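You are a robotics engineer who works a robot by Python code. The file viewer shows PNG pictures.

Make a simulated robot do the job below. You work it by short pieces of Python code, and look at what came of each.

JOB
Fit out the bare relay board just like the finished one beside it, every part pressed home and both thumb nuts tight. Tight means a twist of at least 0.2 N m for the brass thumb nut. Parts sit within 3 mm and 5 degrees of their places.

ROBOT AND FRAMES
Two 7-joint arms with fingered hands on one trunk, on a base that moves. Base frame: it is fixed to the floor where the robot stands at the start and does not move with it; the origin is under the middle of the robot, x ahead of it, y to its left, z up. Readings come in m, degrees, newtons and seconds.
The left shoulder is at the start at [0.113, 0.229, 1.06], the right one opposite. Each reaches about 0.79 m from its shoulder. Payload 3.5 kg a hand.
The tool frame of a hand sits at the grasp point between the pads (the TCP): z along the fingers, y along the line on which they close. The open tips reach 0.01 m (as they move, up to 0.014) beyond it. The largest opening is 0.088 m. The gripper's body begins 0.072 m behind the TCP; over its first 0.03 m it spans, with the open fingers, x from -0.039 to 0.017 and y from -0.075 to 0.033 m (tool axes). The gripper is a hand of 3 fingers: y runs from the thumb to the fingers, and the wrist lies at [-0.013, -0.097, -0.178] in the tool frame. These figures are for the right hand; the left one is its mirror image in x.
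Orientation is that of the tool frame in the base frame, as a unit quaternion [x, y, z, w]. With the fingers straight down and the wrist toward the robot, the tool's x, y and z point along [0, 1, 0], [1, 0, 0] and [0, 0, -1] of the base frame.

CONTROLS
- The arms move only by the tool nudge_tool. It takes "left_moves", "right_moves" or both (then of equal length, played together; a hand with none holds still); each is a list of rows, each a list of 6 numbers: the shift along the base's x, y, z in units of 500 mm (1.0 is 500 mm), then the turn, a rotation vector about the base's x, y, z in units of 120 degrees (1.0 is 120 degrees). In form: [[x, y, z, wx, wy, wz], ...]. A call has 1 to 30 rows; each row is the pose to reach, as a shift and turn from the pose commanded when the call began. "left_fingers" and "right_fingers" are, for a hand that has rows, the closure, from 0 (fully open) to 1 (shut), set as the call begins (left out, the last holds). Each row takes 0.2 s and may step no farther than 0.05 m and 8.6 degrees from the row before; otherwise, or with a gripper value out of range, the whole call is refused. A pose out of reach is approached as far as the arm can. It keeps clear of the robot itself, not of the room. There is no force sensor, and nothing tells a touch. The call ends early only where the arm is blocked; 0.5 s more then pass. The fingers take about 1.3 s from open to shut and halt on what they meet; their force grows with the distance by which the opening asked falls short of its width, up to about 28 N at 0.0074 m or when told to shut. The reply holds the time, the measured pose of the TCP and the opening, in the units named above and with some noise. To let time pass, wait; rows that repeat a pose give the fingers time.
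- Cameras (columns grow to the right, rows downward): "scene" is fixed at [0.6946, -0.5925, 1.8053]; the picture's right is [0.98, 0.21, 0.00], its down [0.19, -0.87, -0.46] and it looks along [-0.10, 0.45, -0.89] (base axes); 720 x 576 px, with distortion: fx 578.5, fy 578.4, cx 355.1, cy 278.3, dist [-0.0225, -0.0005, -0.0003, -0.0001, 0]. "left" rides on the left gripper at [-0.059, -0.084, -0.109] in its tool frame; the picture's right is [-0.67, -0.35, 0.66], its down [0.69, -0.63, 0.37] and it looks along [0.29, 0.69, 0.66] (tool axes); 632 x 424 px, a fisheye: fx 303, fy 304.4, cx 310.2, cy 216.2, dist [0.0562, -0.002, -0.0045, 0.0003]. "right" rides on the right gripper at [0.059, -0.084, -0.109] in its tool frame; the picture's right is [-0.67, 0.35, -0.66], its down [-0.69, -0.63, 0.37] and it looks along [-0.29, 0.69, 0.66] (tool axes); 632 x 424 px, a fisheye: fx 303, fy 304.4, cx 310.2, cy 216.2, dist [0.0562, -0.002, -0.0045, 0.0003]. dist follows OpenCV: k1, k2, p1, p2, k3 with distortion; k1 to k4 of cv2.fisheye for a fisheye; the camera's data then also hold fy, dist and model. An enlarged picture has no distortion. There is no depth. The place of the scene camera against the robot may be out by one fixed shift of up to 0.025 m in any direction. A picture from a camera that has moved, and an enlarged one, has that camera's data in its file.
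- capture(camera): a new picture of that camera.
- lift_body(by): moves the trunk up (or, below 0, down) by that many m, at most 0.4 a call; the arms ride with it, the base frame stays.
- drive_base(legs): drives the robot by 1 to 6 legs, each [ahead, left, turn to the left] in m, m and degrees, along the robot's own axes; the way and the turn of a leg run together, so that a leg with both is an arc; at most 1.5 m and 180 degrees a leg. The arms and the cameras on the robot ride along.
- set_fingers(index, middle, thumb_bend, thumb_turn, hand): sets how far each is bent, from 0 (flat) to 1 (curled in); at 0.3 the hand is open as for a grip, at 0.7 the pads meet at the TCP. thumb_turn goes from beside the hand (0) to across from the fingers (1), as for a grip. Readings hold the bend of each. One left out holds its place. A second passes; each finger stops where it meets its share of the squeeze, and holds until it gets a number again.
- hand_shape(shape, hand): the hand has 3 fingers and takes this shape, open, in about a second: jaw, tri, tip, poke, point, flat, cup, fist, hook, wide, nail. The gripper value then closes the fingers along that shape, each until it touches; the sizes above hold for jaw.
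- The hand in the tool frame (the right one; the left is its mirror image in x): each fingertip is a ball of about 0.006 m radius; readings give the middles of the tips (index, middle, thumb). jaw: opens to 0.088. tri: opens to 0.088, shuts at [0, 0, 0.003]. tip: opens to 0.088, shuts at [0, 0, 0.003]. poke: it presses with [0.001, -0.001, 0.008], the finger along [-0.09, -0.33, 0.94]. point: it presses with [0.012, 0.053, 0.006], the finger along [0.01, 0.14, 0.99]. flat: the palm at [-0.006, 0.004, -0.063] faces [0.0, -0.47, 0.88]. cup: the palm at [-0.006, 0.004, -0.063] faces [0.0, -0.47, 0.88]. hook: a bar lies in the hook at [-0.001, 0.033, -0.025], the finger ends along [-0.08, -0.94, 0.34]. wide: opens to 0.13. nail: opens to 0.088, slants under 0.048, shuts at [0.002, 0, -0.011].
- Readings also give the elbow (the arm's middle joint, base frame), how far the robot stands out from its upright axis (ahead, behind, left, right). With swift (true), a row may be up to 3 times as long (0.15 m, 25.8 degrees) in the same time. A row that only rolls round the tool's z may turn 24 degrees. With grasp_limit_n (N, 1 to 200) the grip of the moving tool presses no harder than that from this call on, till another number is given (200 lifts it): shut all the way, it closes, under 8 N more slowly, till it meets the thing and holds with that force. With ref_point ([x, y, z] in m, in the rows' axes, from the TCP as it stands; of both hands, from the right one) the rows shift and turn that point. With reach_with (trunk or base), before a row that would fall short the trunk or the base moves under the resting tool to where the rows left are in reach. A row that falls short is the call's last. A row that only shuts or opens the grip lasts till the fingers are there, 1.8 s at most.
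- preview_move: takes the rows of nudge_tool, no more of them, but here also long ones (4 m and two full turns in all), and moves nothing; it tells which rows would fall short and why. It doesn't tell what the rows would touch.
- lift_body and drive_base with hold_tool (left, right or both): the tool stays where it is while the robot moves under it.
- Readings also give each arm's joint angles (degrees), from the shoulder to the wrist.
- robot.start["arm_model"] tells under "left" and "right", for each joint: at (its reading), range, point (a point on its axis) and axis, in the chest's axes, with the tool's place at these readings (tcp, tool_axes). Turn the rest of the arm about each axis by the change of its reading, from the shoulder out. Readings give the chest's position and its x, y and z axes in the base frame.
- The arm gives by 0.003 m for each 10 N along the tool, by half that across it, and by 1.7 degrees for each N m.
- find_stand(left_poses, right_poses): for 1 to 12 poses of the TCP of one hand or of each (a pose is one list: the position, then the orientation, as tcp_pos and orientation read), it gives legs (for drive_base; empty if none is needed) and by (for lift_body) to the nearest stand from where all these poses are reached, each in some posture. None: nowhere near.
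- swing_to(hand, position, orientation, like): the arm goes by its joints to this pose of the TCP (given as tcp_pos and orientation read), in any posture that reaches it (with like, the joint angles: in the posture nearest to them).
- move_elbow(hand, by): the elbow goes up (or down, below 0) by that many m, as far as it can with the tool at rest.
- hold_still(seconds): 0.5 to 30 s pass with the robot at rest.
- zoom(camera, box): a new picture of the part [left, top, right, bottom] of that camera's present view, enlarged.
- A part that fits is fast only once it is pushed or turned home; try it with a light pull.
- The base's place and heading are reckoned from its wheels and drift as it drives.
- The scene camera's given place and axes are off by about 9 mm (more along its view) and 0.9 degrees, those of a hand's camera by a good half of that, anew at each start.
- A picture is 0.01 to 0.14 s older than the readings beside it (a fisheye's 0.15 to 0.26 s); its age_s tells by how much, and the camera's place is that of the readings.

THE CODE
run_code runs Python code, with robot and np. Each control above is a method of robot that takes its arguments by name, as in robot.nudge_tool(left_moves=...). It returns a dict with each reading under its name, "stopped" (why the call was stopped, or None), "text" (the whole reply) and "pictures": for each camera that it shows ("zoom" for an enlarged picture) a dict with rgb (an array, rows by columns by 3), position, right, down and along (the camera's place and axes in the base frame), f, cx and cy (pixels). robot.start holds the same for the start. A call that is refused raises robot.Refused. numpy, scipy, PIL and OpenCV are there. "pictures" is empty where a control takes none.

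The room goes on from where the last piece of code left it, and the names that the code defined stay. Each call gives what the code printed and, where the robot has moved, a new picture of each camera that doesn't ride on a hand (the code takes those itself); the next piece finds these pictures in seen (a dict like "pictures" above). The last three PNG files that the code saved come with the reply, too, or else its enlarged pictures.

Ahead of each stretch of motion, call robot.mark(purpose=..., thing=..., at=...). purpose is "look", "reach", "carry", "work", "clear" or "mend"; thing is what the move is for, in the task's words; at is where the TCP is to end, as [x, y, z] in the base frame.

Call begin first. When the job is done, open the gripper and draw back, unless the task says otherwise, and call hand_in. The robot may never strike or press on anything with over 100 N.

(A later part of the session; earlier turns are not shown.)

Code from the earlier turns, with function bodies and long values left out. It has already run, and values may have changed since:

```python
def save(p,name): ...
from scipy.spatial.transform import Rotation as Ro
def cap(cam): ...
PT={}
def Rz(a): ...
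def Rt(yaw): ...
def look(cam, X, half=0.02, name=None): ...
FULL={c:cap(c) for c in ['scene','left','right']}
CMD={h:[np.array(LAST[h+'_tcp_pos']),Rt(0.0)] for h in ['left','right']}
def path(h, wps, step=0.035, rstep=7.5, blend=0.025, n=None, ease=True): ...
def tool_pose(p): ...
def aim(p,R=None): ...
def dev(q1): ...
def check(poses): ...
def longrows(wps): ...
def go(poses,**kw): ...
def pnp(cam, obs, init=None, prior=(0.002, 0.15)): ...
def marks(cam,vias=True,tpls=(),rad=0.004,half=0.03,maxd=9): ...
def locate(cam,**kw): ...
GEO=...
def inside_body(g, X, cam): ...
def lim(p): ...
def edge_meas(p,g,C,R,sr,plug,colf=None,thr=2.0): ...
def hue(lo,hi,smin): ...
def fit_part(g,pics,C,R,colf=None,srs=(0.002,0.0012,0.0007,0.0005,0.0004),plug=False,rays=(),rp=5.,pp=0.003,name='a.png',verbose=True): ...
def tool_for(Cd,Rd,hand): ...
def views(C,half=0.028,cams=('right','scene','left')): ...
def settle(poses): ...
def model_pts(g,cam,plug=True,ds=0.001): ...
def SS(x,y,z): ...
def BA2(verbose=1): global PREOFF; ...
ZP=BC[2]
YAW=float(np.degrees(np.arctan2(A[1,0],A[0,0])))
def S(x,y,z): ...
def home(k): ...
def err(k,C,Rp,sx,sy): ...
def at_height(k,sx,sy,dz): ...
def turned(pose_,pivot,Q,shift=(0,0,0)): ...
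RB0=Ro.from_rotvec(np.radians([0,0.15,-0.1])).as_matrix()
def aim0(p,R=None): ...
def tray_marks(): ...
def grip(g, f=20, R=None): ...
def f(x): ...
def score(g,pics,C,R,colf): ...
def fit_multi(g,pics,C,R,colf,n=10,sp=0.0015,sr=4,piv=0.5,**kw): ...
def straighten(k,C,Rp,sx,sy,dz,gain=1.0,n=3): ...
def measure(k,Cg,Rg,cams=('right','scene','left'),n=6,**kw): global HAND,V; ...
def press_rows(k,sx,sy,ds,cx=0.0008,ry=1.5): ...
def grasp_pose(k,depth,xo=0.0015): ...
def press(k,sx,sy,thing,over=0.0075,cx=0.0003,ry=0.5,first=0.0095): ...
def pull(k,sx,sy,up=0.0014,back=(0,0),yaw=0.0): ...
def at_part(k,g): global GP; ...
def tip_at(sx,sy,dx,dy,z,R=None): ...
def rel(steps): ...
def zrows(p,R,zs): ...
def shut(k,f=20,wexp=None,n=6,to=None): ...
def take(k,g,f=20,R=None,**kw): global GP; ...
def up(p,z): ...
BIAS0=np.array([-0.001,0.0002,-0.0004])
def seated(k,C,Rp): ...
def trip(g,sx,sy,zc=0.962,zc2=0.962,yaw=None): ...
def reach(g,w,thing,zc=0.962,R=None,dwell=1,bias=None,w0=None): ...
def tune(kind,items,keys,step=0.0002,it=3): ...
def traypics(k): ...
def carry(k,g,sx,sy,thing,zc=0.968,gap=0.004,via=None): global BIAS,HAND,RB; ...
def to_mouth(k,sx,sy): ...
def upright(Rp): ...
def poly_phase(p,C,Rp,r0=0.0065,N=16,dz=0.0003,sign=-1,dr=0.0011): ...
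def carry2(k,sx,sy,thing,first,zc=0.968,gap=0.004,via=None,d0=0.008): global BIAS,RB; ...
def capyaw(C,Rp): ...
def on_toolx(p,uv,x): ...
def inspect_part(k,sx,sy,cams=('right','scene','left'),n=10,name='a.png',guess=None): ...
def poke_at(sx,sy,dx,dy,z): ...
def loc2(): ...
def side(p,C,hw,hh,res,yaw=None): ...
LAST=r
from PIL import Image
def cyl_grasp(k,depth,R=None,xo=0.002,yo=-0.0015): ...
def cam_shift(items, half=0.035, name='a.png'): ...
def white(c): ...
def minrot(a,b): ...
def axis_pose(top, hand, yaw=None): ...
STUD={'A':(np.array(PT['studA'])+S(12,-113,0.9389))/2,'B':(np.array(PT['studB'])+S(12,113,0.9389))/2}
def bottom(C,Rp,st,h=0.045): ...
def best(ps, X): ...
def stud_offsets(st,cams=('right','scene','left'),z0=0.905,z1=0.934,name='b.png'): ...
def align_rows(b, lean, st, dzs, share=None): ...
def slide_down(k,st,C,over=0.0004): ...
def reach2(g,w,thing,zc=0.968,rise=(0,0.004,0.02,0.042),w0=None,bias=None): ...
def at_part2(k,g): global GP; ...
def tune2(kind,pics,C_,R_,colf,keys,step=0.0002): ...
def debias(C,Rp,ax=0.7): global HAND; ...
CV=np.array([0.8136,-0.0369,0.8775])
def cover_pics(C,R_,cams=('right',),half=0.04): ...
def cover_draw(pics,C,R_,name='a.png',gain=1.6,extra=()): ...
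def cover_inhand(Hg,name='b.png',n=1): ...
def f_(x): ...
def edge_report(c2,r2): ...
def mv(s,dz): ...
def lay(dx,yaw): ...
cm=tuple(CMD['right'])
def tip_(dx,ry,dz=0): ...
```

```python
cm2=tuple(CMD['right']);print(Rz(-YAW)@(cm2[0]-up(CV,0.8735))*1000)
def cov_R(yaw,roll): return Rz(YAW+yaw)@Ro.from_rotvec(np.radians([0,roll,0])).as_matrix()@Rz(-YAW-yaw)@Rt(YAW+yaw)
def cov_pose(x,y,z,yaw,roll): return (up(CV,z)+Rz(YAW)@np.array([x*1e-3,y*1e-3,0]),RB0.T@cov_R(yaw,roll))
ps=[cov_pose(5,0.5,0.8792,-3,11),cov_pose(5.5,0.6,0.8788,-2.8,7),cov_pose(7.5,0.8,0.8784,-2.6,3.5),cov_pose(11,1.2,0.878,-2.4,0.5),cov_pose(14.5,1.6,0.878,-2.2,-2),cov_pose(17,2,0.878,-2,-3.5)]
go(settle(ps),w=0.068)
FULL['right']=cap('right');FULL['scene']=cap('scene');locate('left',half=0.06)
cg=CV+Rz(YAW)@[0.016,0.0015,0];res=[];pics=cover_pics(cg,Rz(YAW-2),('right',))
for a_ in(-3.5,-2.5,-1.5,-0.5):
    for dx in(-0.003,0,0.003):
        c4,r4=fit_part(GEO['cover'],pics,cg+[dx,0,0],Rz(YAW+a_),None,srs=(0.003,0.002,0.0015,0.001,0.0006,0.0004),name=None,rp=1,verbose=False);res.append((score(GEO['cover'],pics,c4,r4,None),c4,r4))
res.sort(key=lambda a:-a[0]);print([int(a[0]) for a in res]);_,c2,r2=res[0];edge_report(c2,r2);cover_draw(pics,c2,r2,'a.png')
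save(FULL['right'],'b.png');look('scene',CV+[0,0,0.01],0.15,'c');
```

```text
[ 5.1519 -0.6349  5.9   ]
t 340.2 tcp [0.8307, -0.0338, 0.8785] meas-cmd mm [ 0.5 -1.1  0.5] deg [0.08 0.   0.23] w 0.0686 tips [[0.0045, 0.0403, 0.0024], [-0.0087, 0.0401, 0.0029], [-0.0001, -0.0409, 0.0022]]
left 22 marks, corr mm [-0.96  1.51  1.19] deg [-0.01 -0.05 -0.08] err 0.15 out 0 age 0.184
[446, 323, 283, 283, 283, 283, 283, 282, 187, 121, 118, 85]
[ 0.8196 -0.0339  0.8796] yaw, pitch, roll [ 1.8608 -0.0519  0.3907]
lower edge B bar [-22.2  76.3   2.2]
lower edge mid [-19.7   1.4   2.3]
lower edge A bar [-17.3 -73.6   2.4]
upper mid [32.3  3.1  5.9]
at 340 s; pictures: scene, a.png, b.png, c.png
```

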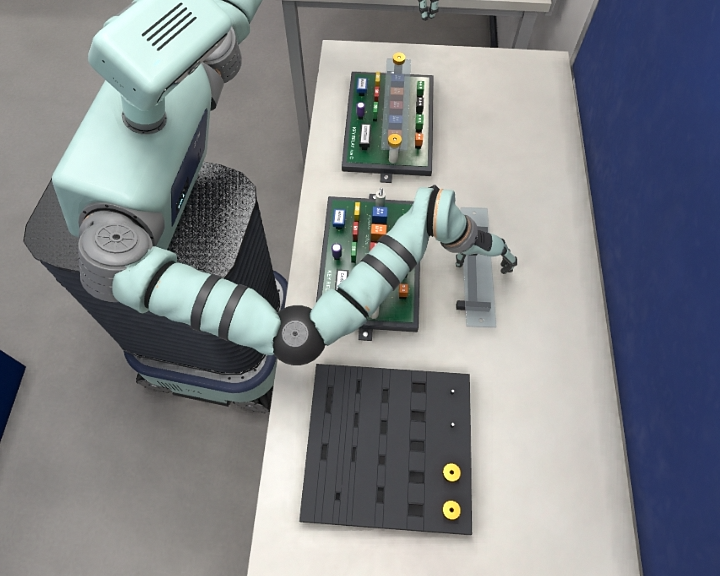

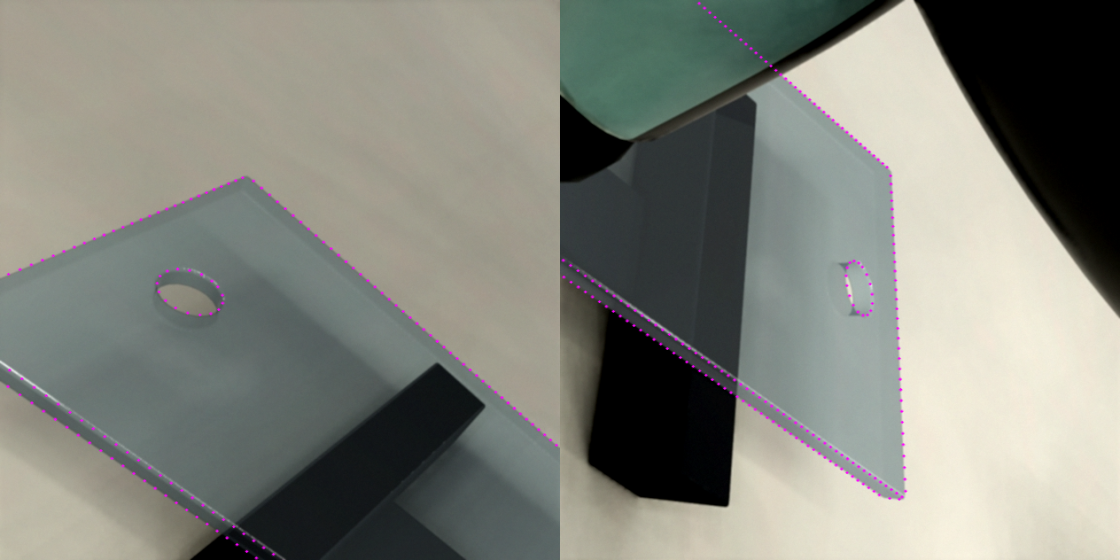

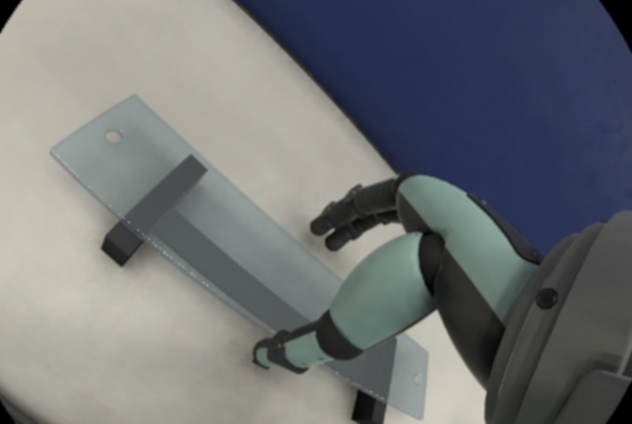

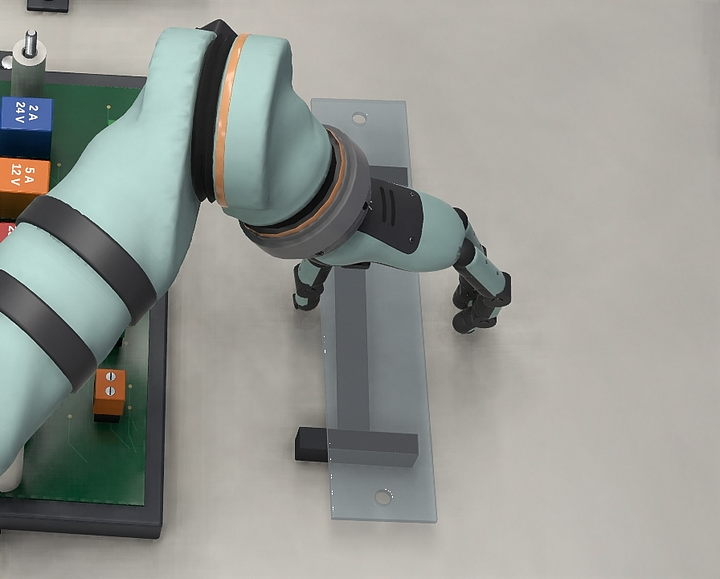

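```python
def rel_to_cover(c2,r2,off,roll):
    # commanded pose that puts the tool at off (cover axes, from its top's middle), from the hand camera's view alone
    R,t=tool_pose(FULL['right']);yaw=np.degrees(np.arctan2(-r2[0,1],r2[1,1]))
    Rd=Rz(yaw)@Ro.from_rotvec(np.radians([0,roll,0])).as_matrix()@Rt(0);td=c2+Rz(yaw)@np.array(off)
    c,Rc=CMD['right'];print('correction mm',np.round(Rz(-YAW)@(td-t)*1000,2),'deg',np.round(np.degrees(Ro.from_matrix(Rz(-YAW)@Rd@R.T@Rz(YAW)).as_rotvec()),2))
    return (c+td-t,Rd@R.T@Rc)
OFF=(0.0004,0.001,-0.0002)
tg=rel_to_cover(c2,r2,OFF,-3.5)
go(settle(path('right',[tg],n=3)),w=0.058)
def cover_now(c2,r2,name='a.png',starts=((0,0),)):
    FULL['right']=cap('right');pics=cover_pics(c2,r2,('right',));res=[]
    for a_,dz in starts:
        c4,r4=fit_part(GEO['cover'],pics,c2+[0,0,dz],Rz(a_)@r2,None,srs=(0.003,0.002,0.0015,0.001,0.0006,0.0004),name=None,rp=2,verbose=False);res.append((score(GEO['cover'],pics,c4,r4,None),c4,r4))
    res.sort(key=lambda a:-a[0]);print([int(a[0]) for a in res]);_,c4,r4=res[0];cover_draw(pics,c4,r4,name)
    R,t=tool_pose(FULL['right']);print(c4,'yaw, pitch, roll',np.round(Ro.from_matrix(Rz(-YAW)@r4).as_euler('ZXY',degrees=True),2))
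    print('tool in cover',np.round(r4.T@(t-c4)*1000,2),'tips',np.round((t+np.array(LAST['right_fingertips'])@R.T-c4)@r4*1000,1).tolist())
    return c4,r4
c2,r2=cover_now(c2,r2,starts=((0,0),(0,-0.002),(0,0.002),(0.5,0),(-0.5,0)))
```

```text
correction mm [-8.77  1.54  0.22] deg [0.01 0.02 3.47]
t 341.4 tcp [0.8223, -0.0317, 0.8775] meas-cmd mm [ 1.   0.6 -0.7] deg [-0.2   0.12 -0.17] w 0.0601 tips [[0.0049, 0.0351, 0.0035], [-0.0087, 0.0355, 0.0034], [0.0, -0.0359, 0.003]]
[478, 478, 478, 316, 271]
[ 0.8213 -0.0334  0.8784] yaw, pitch, roll [ 1.55 -0.16  0.31]
tool in cover [-0.25  1.96  0.18] tips [[35.0, 6.7, -1.0], [35.4, -6.9, -0.9], [-35.9, 2.1, -5.1]]
at 341 s; pictures: scene, a.png
```

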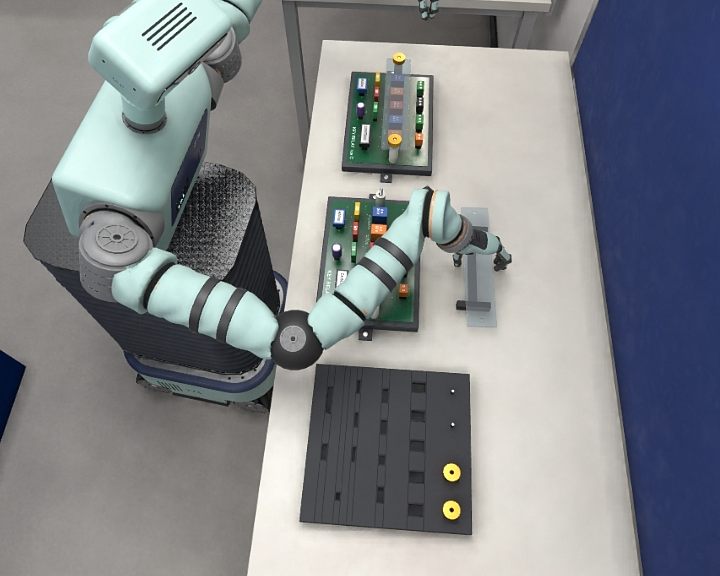

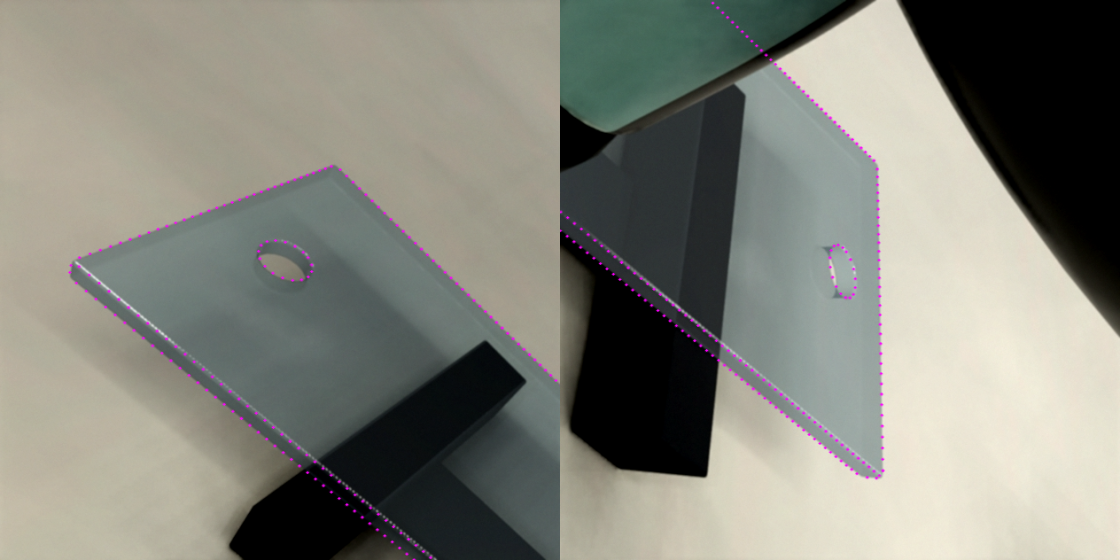

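```python
go(rel([(0.4,-0.8,0)])*7,w=0.045,grasp_limit_n=5)
c2,r2=cover_now(c2,r2,starts=((0,0),(0,0.002),(1,0),(-1,0),(2,0),(-2,0)))
save(FULL['right'],'b.png');print(LAST['right_bend'])
```

```text
t 343.4 tcp [0.8217, -0.0326, 0.8775] meas-cmd mm [-0.1  0.5 -0.7] deg [-0.2   0.12 -0.17] w 0.0487 tips [[0.0051, 0.0289, 0.0038], [-0.009, 0.0288, 0.0025], [-0.0002, -0.0306, 0.003]]
[480, 317, 317, 297, 297, 281]
[ 0.8184 -0.0344  0.8797] yaw, pitch, roll [1.33 0.29 0.44]
tool in cover [ 1.48  1.85 -0.52] tips [[30.6, 7.0, -2.4], [30.4, -7.1, -1.0], [-28.8, 1.6, -5.5]]
[0.49, 0.49, 0.46, 1.0]
at 343 s; pictures: scene, a.png, b.png
```

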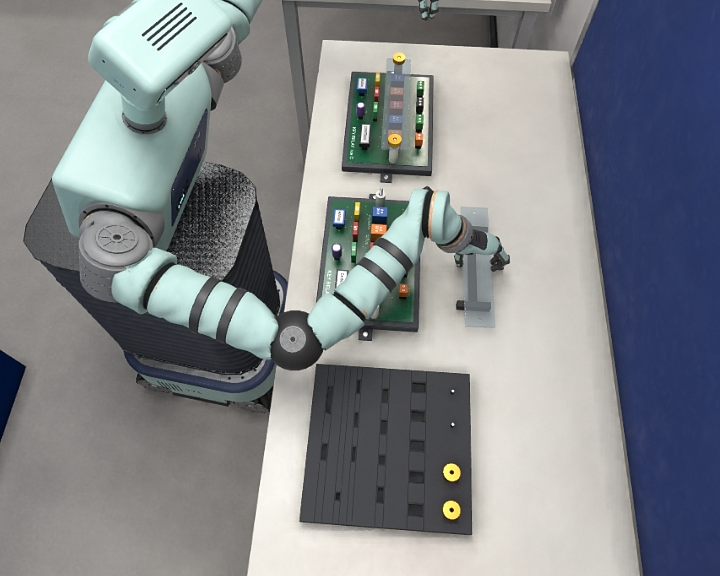

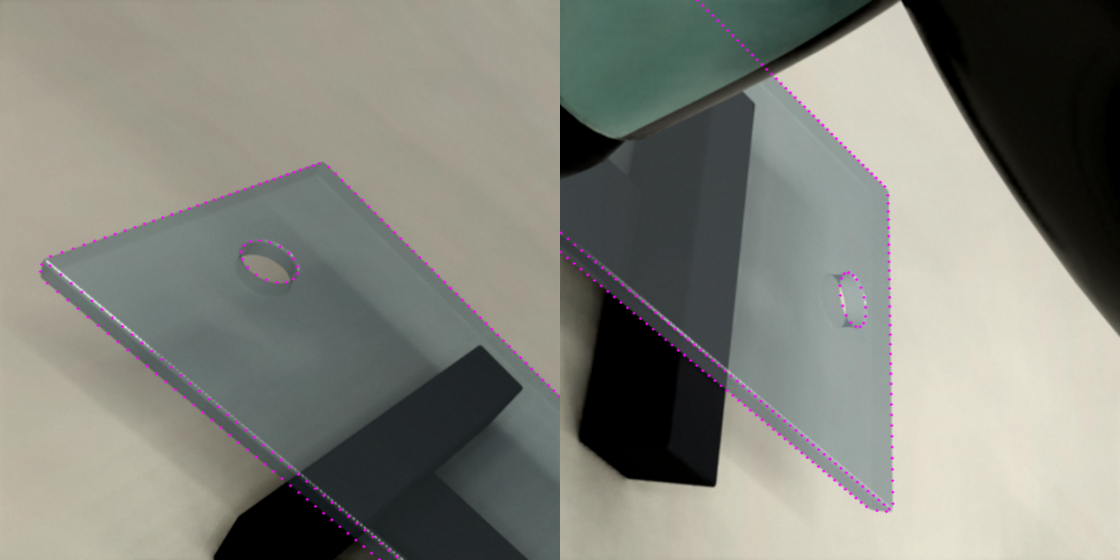

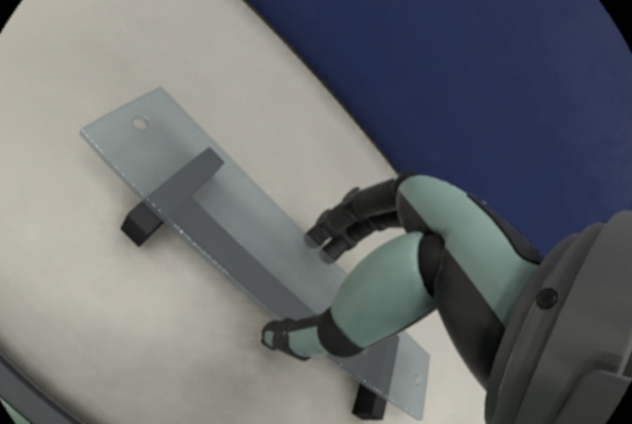

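```python
robot.mark(purpose='carry',thing='clear cover',at=[float(v) for v in S(13.5,1.8,ZP+0.0475)])
go(settle(rel([(0,0,2),(0,0,6),(0,0,10)])))
c2,r2=cover_now(c2+[0,0,0.01],r2,starts=((0,0),(0,0.002),(0,-0.002),(1,0),(-1,0)))
```

```text
t 344.5 tcp [0.8222, -0.0338, 0.8882] meas-cmd mm [ 0.4 -0.7 -0. ] deg [-0.2   0.12 -0.25] w 0.0487 tips [[0.0051, 0.0289, 0.0038], [-0.009, 0.0288, 0.0025], [-0.0002, -0.0306, 0.003]]
[297, 297, 290, 270, 270]
[ 0.8187 -0.0386  0.8909] yaw, pitch, roll [2.69 3.67 0.02]
tool in cover [ 3.54  4.11 -2.29] tips [[32.7, 8.4, -4.6], [32.2, -5.6, -2.4], [-26.8, 4.3, -7.1]]
at 345 s; pictures: scene, a.png
```

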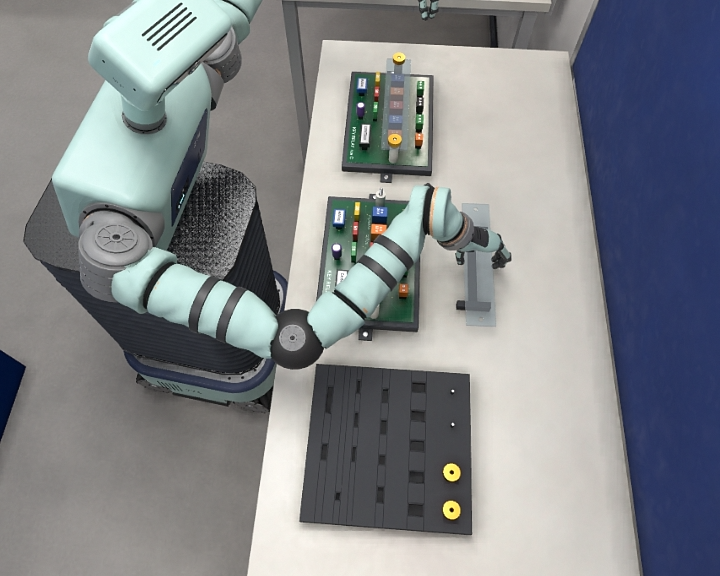

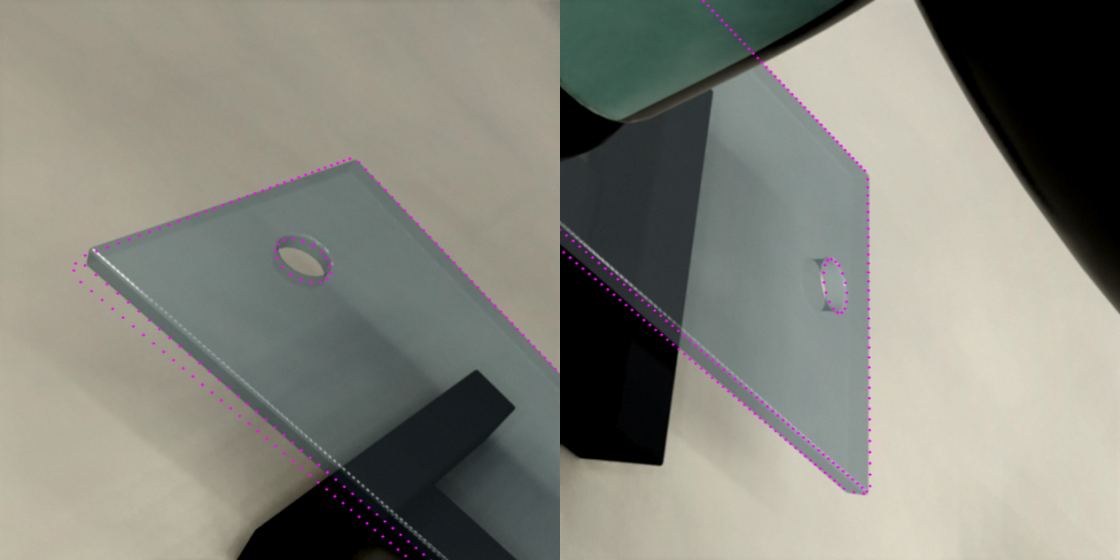

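```python
def cover_search(Hg,pitches=(-2,-1,0,1,2),yaws=(-1,0,1),rolls=(0,),name='a.png',new=True,pics=None):
    if new: FULL['right']=cap('right')
    R,t=tool_pose(FULL['right']);Cg=t+R@Hg[1];Rg=R@Hg[0];pics=pics or cover_pics(Cg,Rg,('right',),0.045);res=[]
    for px in pitches:
        for yz in yaws:
            for ry in rolls:
                c4,r4=fit_part(GEO['cover'],pics,Cg,Rg@Ro.from_rotvec(np.radians([px,ry,yz])).as_matrix(),None,srs=(0.002,0.0012,0.0007,0.0004),name=None,rp=2,pp=0.0015,verbose=False);res.append((score(GEO['cover'],pics,c4,r4,None),c4,r4))
    res.sort(key=lambda a:-a[0]);print([int(a[0]) for a in res[:8]]);_,c4,r4=res[0]
    c4,r4=fit_part(GEO['cover'],pics,c4,r4,None,srs=(0.0006,0.0004),name=None,rp=3,verbose=False);cover_draw(pics,c4,r4,name)
    print(c4,'yaw, pitch, roll',np.round(Ro.from_matrix(Rz(-YAW)@r4).as_euler('ZXY',degrees=True),2))
    print('tool in cover',np.round(r4.T@(t-c4)*1000,2),'tips',np.round((t+np.array(LAST['right_fingertips'])@R.T-c4)@r4*1000,1).tolist())
    return (R.T@r4,R.T@(c4-t)),c4,r4
R,t=tool_pose(FULL['right']);r0_=Rz(YAW+1.33)@Ro.from_rotvec(np.radians([0.29,0.44,0])).as_matrix()
H0_=(R.T@r0_,-(R.T@r0_)@np.array([1.48,1.85,-0.52])*1e-3)
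HAND,c2,r2=cover_search(H0_,pitches=(0,1,2,3,4))
```

```text
[494, 494, 494, 494, 494, 494, 494, 444]
[ 0.8202 -0.036   0.8894] yaw, pitch, roll [1.3  2.38 0.3 ]
tool in cover [ 1.51  1.98 -0.56] tips [[30.6, 7.0, -2.7], [30.4, -7.0, -0.8], [-28.8, 1.5, -5.5]]
at 345 s; pictures: a.png
```

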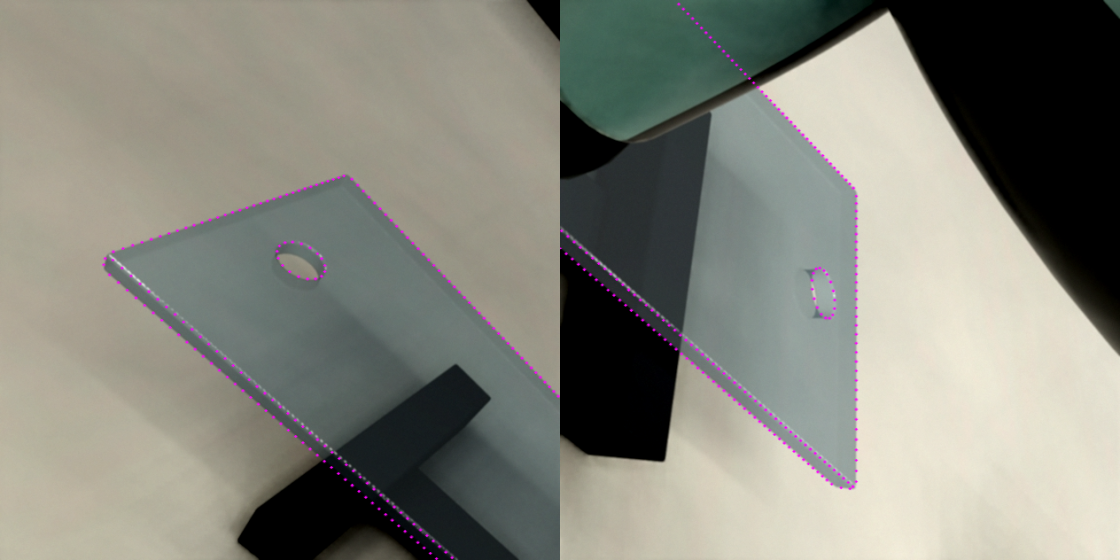

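```python
MID=(STUD['A']+STUD['B'])/2;u_=STUD['B']-STUD['A'];SY=np.degrees(np.arctan2(-u_[0],u_[1]));print(MID,SY,np.linalg.norm(u_))
STOP=0.940
BIAS=BIAS0.copy();RB=RB0.copy()
hp,hR=aim(*tool_for(up(MID,STOP+0.004+0.014),Rz(SY),HAND))
c,Rc=CMD['right']
ps=path('right',[(up(c,hp[2]+0.003),hR),(hp+[0.02,0,0.003],hR),(hp,hR)],step=0.022,blend=0.035)
go(settle(ps)+[ps[-1]])
R,t=loc2()
HAND,c2,r2=cover_search(HAND,pitches=(-1,0,1,2,3),new=False)
def holes(c2,r2):
    out={}
    for st,s in(('A',-1),('B',1)):
        b=c2+r2@np.array([0,s*0.113,-0.004]);out[st]=b;print(st,'hole mouth from stud top',np.round(Rz(-YAW)@(b-up(STUD[st],STOP))*1000,2))
    return out
holes(c2,r2);save(FULL['right'],'b.png');print(LAST['right_joint angles'])
```

```text
[ 0.6364 -0.0595  0.9389] 7.362965245495172 0.22651680768088914
t 348.2 tcp [0.6389, -0.0587, 0.9579] meas-cmd mm [ 0.2 -1.2  0.1] deg [ 0.26 -0.1   0.21] w 0.0484 tips [[0.0051, 0.0289, 0.0038], [-0.009, 0.0288, 0.0025], [-0.0002, -0.0306, 0.003]]
right 15 marks, corr mm [-0.23  0.89 -2.  ] deg [ 0.02 -0.1   0.19] err 0.3 out 0 age 0.225
tool [ 0.6369 -0.0584  0.9574] bias mm [-1.76 -0.87 -0.41] deg [ 0.23 -0.11  0.21] (seen)
left 20 marks, corr mm [-0.71  1.83  1.07] deg [-0.01 -0.04 -0.08] err 0.16 out 0 age 0.168
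[477, 477, 477, 477, 477, 434, 419, 326]
[ 0.6356 -0.0605  0.9583] yaw, pitch, roll [0.25 0.58 0.5 ]
tool in cover [ 1.59  1.93 -0.9 ] tips [[30.7, 7.0, -2.7], [30.5, -7.0, -0.7], [-28.7, 1.4, -6.3]]
A hole mouth from stud top [-0.52 -0.64 13.18]
B hole mouth from stud top [-1.46 -1.17 15.46]
[101.9, 52.9, -58.8, 124.4, 102.1, -119.8, 121.6]
at 348 s; pictures: scene, a.png, b.png
```

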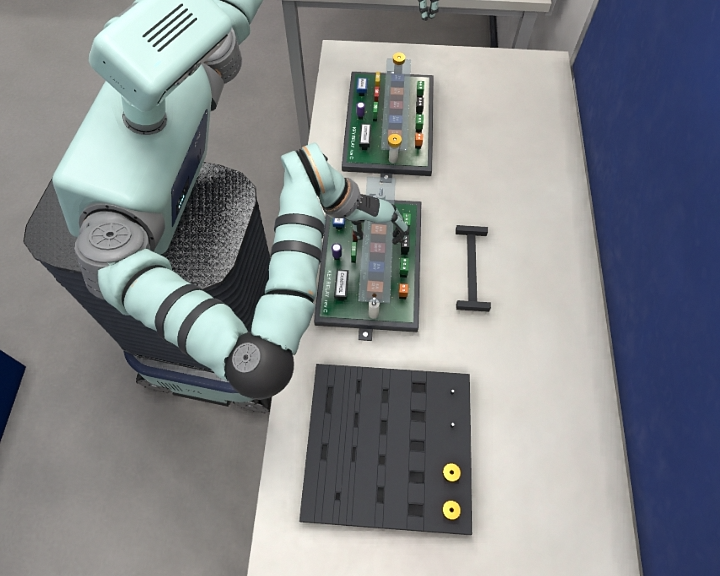

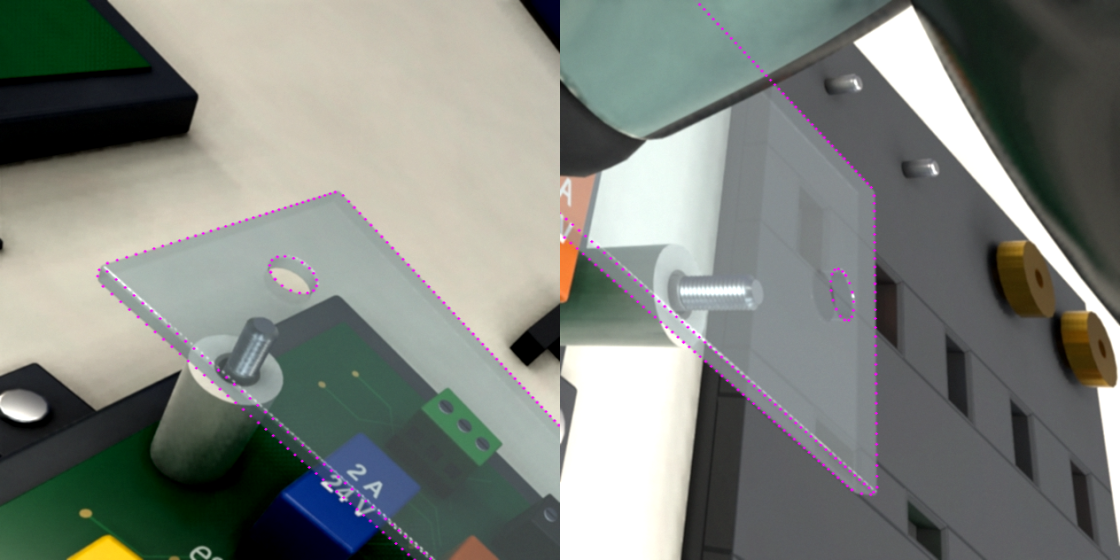

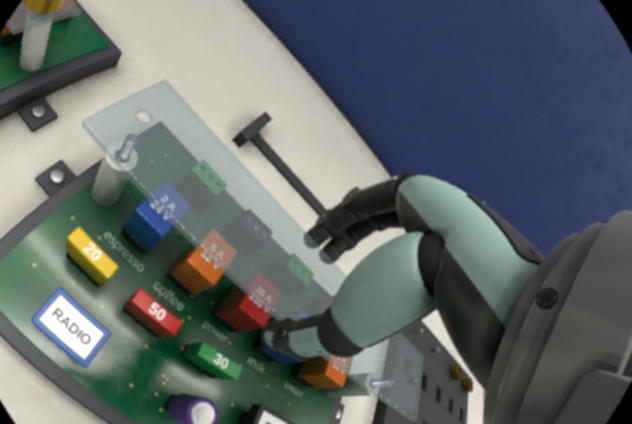

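```python
c_,r_,vs=inspect_part('rb2',12,78,cams=('right','left'),n=6,name='c.png')
if c_[2]-home('rb2')<0.0005:
    hp,hR=aim(*tool_for(up(MID,STOP+0.004+0.002),Rz(SY),HAND))
    go(settle(path('right',[(hp,hR)],n=4)))
    R,t=loc2()
    HAND,c2,r2=cover_search(HAND,pitches=(-0.7,0,0.7),yaws=(-0.5,0,0.5),new=False);holes(c2,r2)
    FULL['scene']=cap('scene');pk=[look('scene',up(STUD['B'],0.942),0.02),look('scene',up(STUD['A'],0.942),0.02),look('left',up(STUD['B'],0.942),0.02)]
    cover_draw(pk,c2,r2,'b.png',extra=[up(STUD['A'],STOP),up(STUD['B'],STOP)])
```

```text
scores [156, 142, 142, 142, 129, 127]
fit [0.6266 0.0175 0.9168] rot [0.85 1.31 0.76] n [106, 78] med 0.072
plug tip from socket mouth mm [-0.81  0.06 -8.11]  top above home -0.12  top xy [ 0.06 -0.5 ]
t 349.5 tcp [0.6388, -0.0576, 0.9445] meas-cmd mm [-0.7 -1.1 -1. ] deg [-0.22 -0.17 -0.06] w 0.0484 tips [[0.0051, 0.0289, 0.0038], [-0.009, 0.0288, 0.0025], [-0.0002, -0.0306, 0.003]]
right 14 marks, corr mm [-1.14  0.35 -0.81] deg [0.04 0.08 0.06] err 0.22 out 0 age 0.222
tool [ 0.6386 -0.0569  0.9452] bias mm [-0.89 -0.44 -0.27] deg [-0.21 -0.04 -0.04] (seen)
left 19 marks, corr mm [-0.61  1.67  1.15] deg [-0.01 -0.04 -0.1 ] err 0.15 out 0 age 0.165
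[491, 491, 491, 491, 491, 491, 491, 491]
[ 0.6373 -0.059   0.9461] yaw, pitch, roll [-0.29 -0.54  0.1 ]
tool in cover [ 1.58  1.88 -0.88] tips [[30.7, 7.0, -2.7], [30.5, -7.1, -0.7], [-28.7, 1.3, -6.2]]
A hole mouth from stud top [0.31 0.61 3.2 ]
B hole mouth from stud top [1.5  0.08 1.09]
at 350 s; pictures: scene, c.png, a.png, b.png
```

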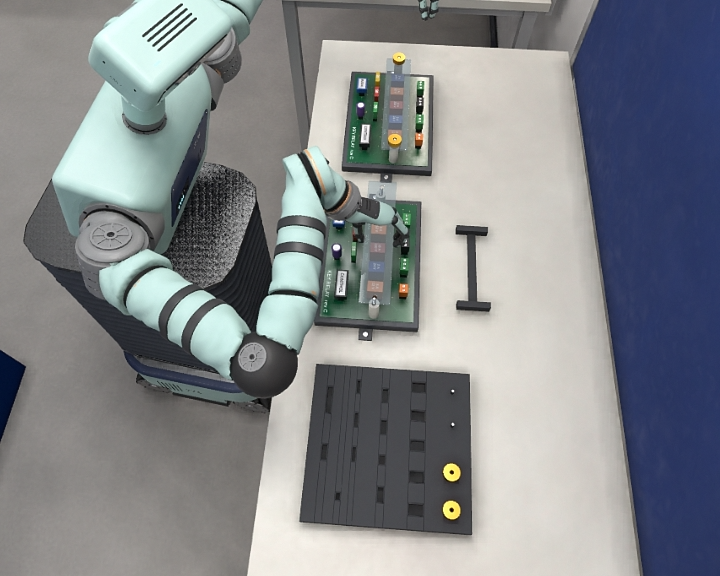

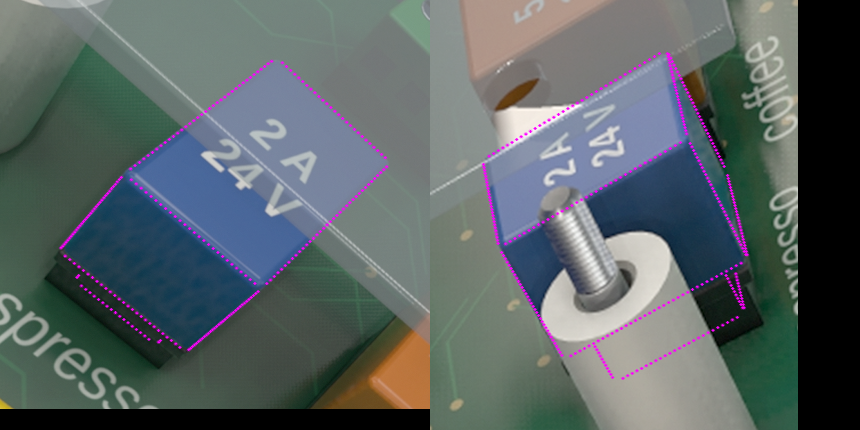

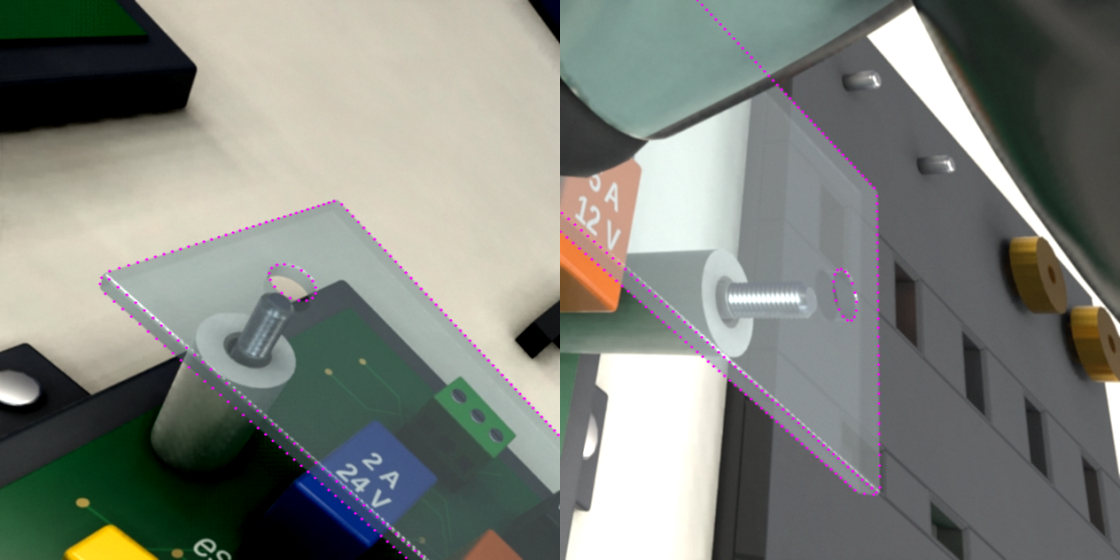

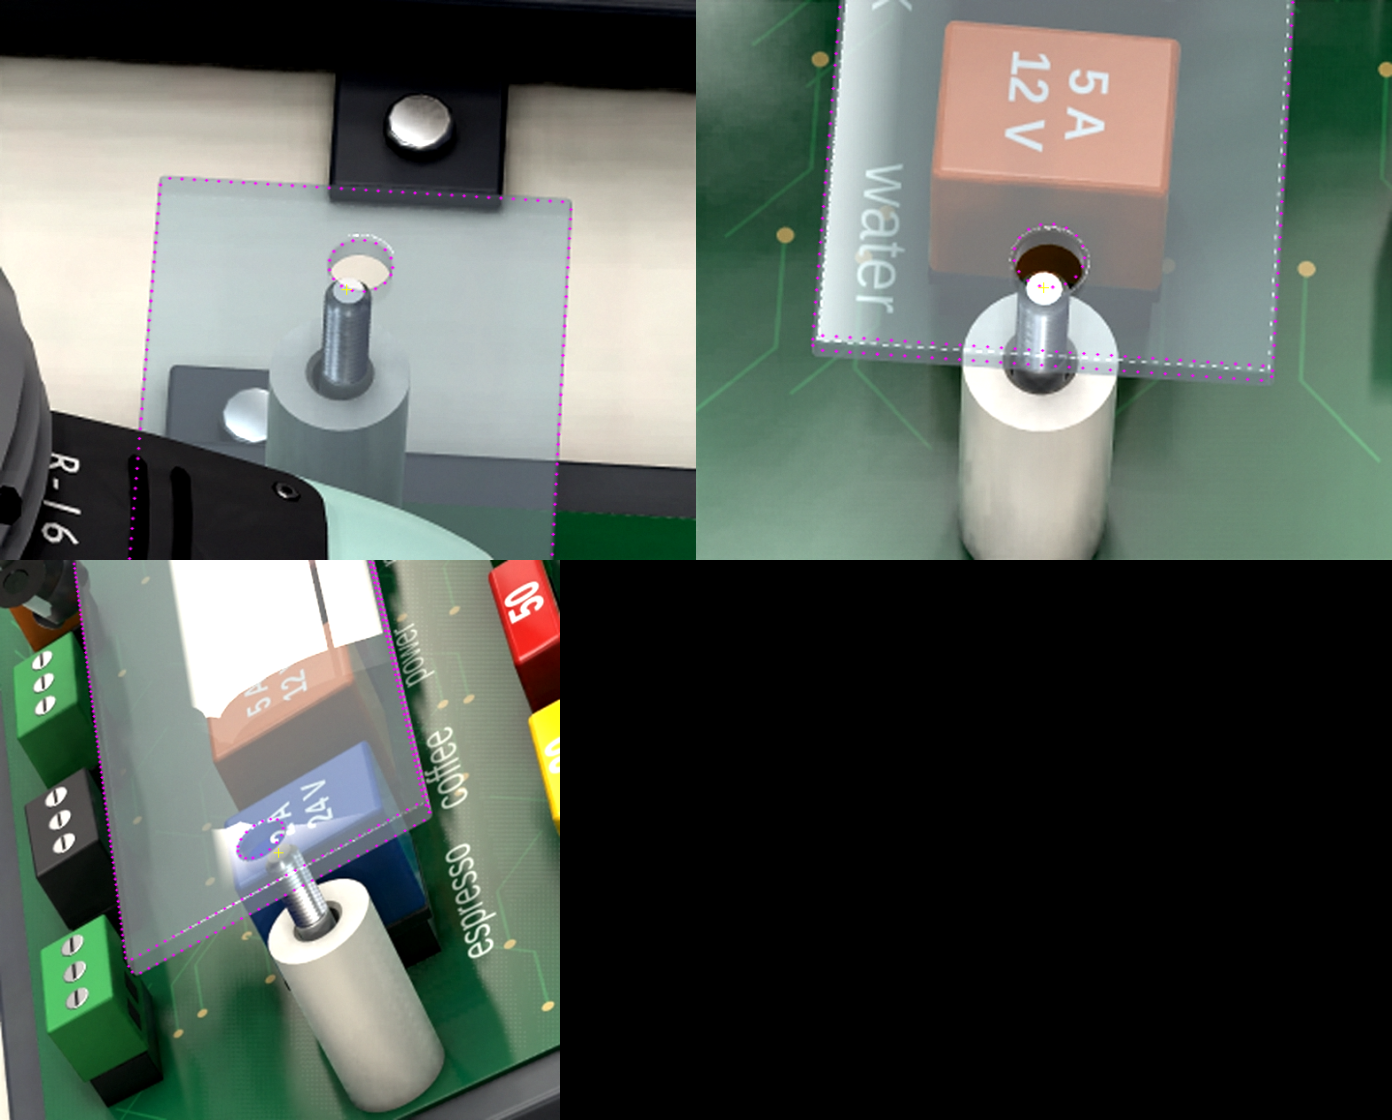

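```python
cm=tuple(CMD['right']);piv=c2-BIAS
def cv_(s,dz): return turned(cm,piv,Rz(YAW)@Ro.from_rotvec(np.radians([0.35*s,0,0.22*s])).as_matrix()@Rz(-YAW),Rz(YAW)@np.array([-0.75*s,-0.3*s,dz])*1e-3)
go(settle([cv_(1,-0.3),cv_(1,-1.8),cv_(1,-4),cv_(1,-7)]))
R,t=loc2()
HAND,c2,r2=cover_search(HAND,pitches=(-1.5,-0.7,0,0.7,1.5),yaws=(-0.4,0.4),new=False);holes(c2,r2);
```

```text
t 350.9 tcp [0.639, -0.0563, 0.9381] meas-cmd mm [ 0.2  0.6 -0.4] deg [-0.09 -0.03 -0.34] w 0.0484 tips [[0.0051, 0.0289, 0.0038], [-0.009, 0.0288, 0.0025], [-0.0002, -0.0306, 0.003]]
right 14 marks, corr mm [-0.74 -0.43  0.1 ] deg [ 0.01 -0.03  0.01] err 0.23 out 0 age 0.219
tool [ 0.637  -0.0569  0.939 ] bias mm [-1.85 -0.01  0.46] deg [-0.15  0.03 -0.24] (seen)
left 17 marks, corr mm [-0.78  1.81  1.06] deg [-0.02 -0.04 -0.09] err 0.15 out 0 age 0.195
[490, 490, 490, 490, 490, 490, 437, 359]
[ 0.6356 -0.059   0.9399] yaw, pitch, roll [-0.21  0.03  0.24]
tool in cover [ 1.62  1.96 -0.94] tips [[30.7, 7.0, -2.7], [30.5, -7.0, -0.7], [-28.6, 1.4, -6.3]]
A hole mouth from stud top [-1.23  0.82 -4.13]
B hole mouth from stud top [-0.36  0.3  -4.  ]
at 351 s; pictures: scene, a.png
```

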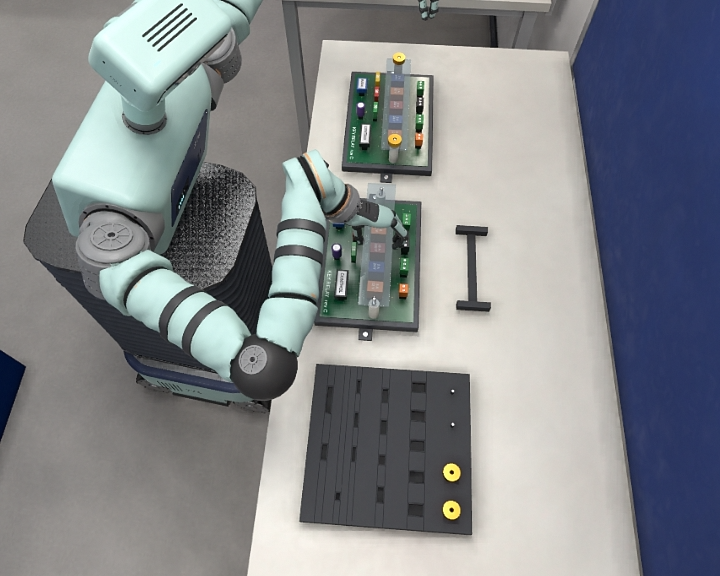

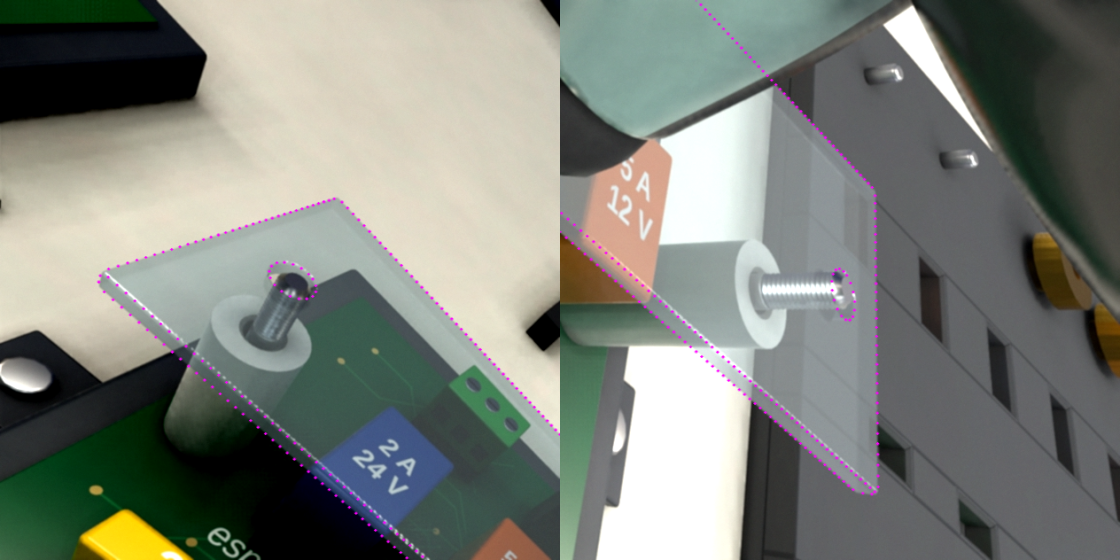

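```python
go(settle(rel([(0.4,-0.3,-3),(0.5,-0.4,-7.5),(0.5,-0.4,-11.5),(0.5,-0.4,-14.2)])))
R,t=loc2()
HAND,c2,r2=cover_search(HAND,pitches=(-0.7,0,0.7),yaws=(-0.3,0.3),new=False);holes(c2,r2)
FULL['scene']=cap('scene')
ims=[look('scene',PT[n_],0.025)['rgb'] for n_ in('nut1','nut2')];Image.fromarray(np.hstack(ims).astype(np.uint8)).save('b.png')
ims=[look('right',(np.array(PT['nut1'])+PT['nut2'])/2,0.04)['rgb'],look('left',PT['nut1'],0.03)['rgb']];h_=min(i.shape[0] for i in ims);Image.fromarray(np.hstack([i[:h_] for i in ims]).astype(np.uint8)).save('c.png')
```

```text
t 352.2 tcp [0.6392, -0.0577, 0.9249] meas-cmd mm [-0.1 -0.5  0.6] deg [-0.09 -0.03 -0.34] w 0.0484 tips [[0.0051, 0.0289, 0.0038], [-0.009, 0.0288, 0.0025], [-0.0002, -0.0306, 0.003]]
right 13 marks, corr mm [-1.68  0.24 -1.14] deg [ 0.   -0.05  0.01] err 0.28 out 0 age 0.217
tool [ 0.6376 -0.0576  0.9247] bias mm [-1.78 -0.42  0.38] deg [-0.14  0.05 -0.26] (seen)
left 16 marks, corr mm [-0.92  1.73  1.18] deg [-0.02 -0.07 -0.1 ] err 0.24 out 0 age 0.193
[487, 487, 486, 486, 486, 431]
[ 0.6362 -0.0597  0.9261] yaw, pitch, roll [-0.25 -0.06  0.22]
tool in cover [ 1.67  1.91 -1.41] tips [[30.8, 7.0, -3.2], [30.6, -7.0, -1.2], [-28.6, 1.4, -6.8]]
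A hole mouth from stud top [ -0.83   0.06 -17.76]
B hole mouth from stud top [  0.19  -0.46 -17.98]
at 352 s; pictures: scene, a.png, b.png, c.png
```

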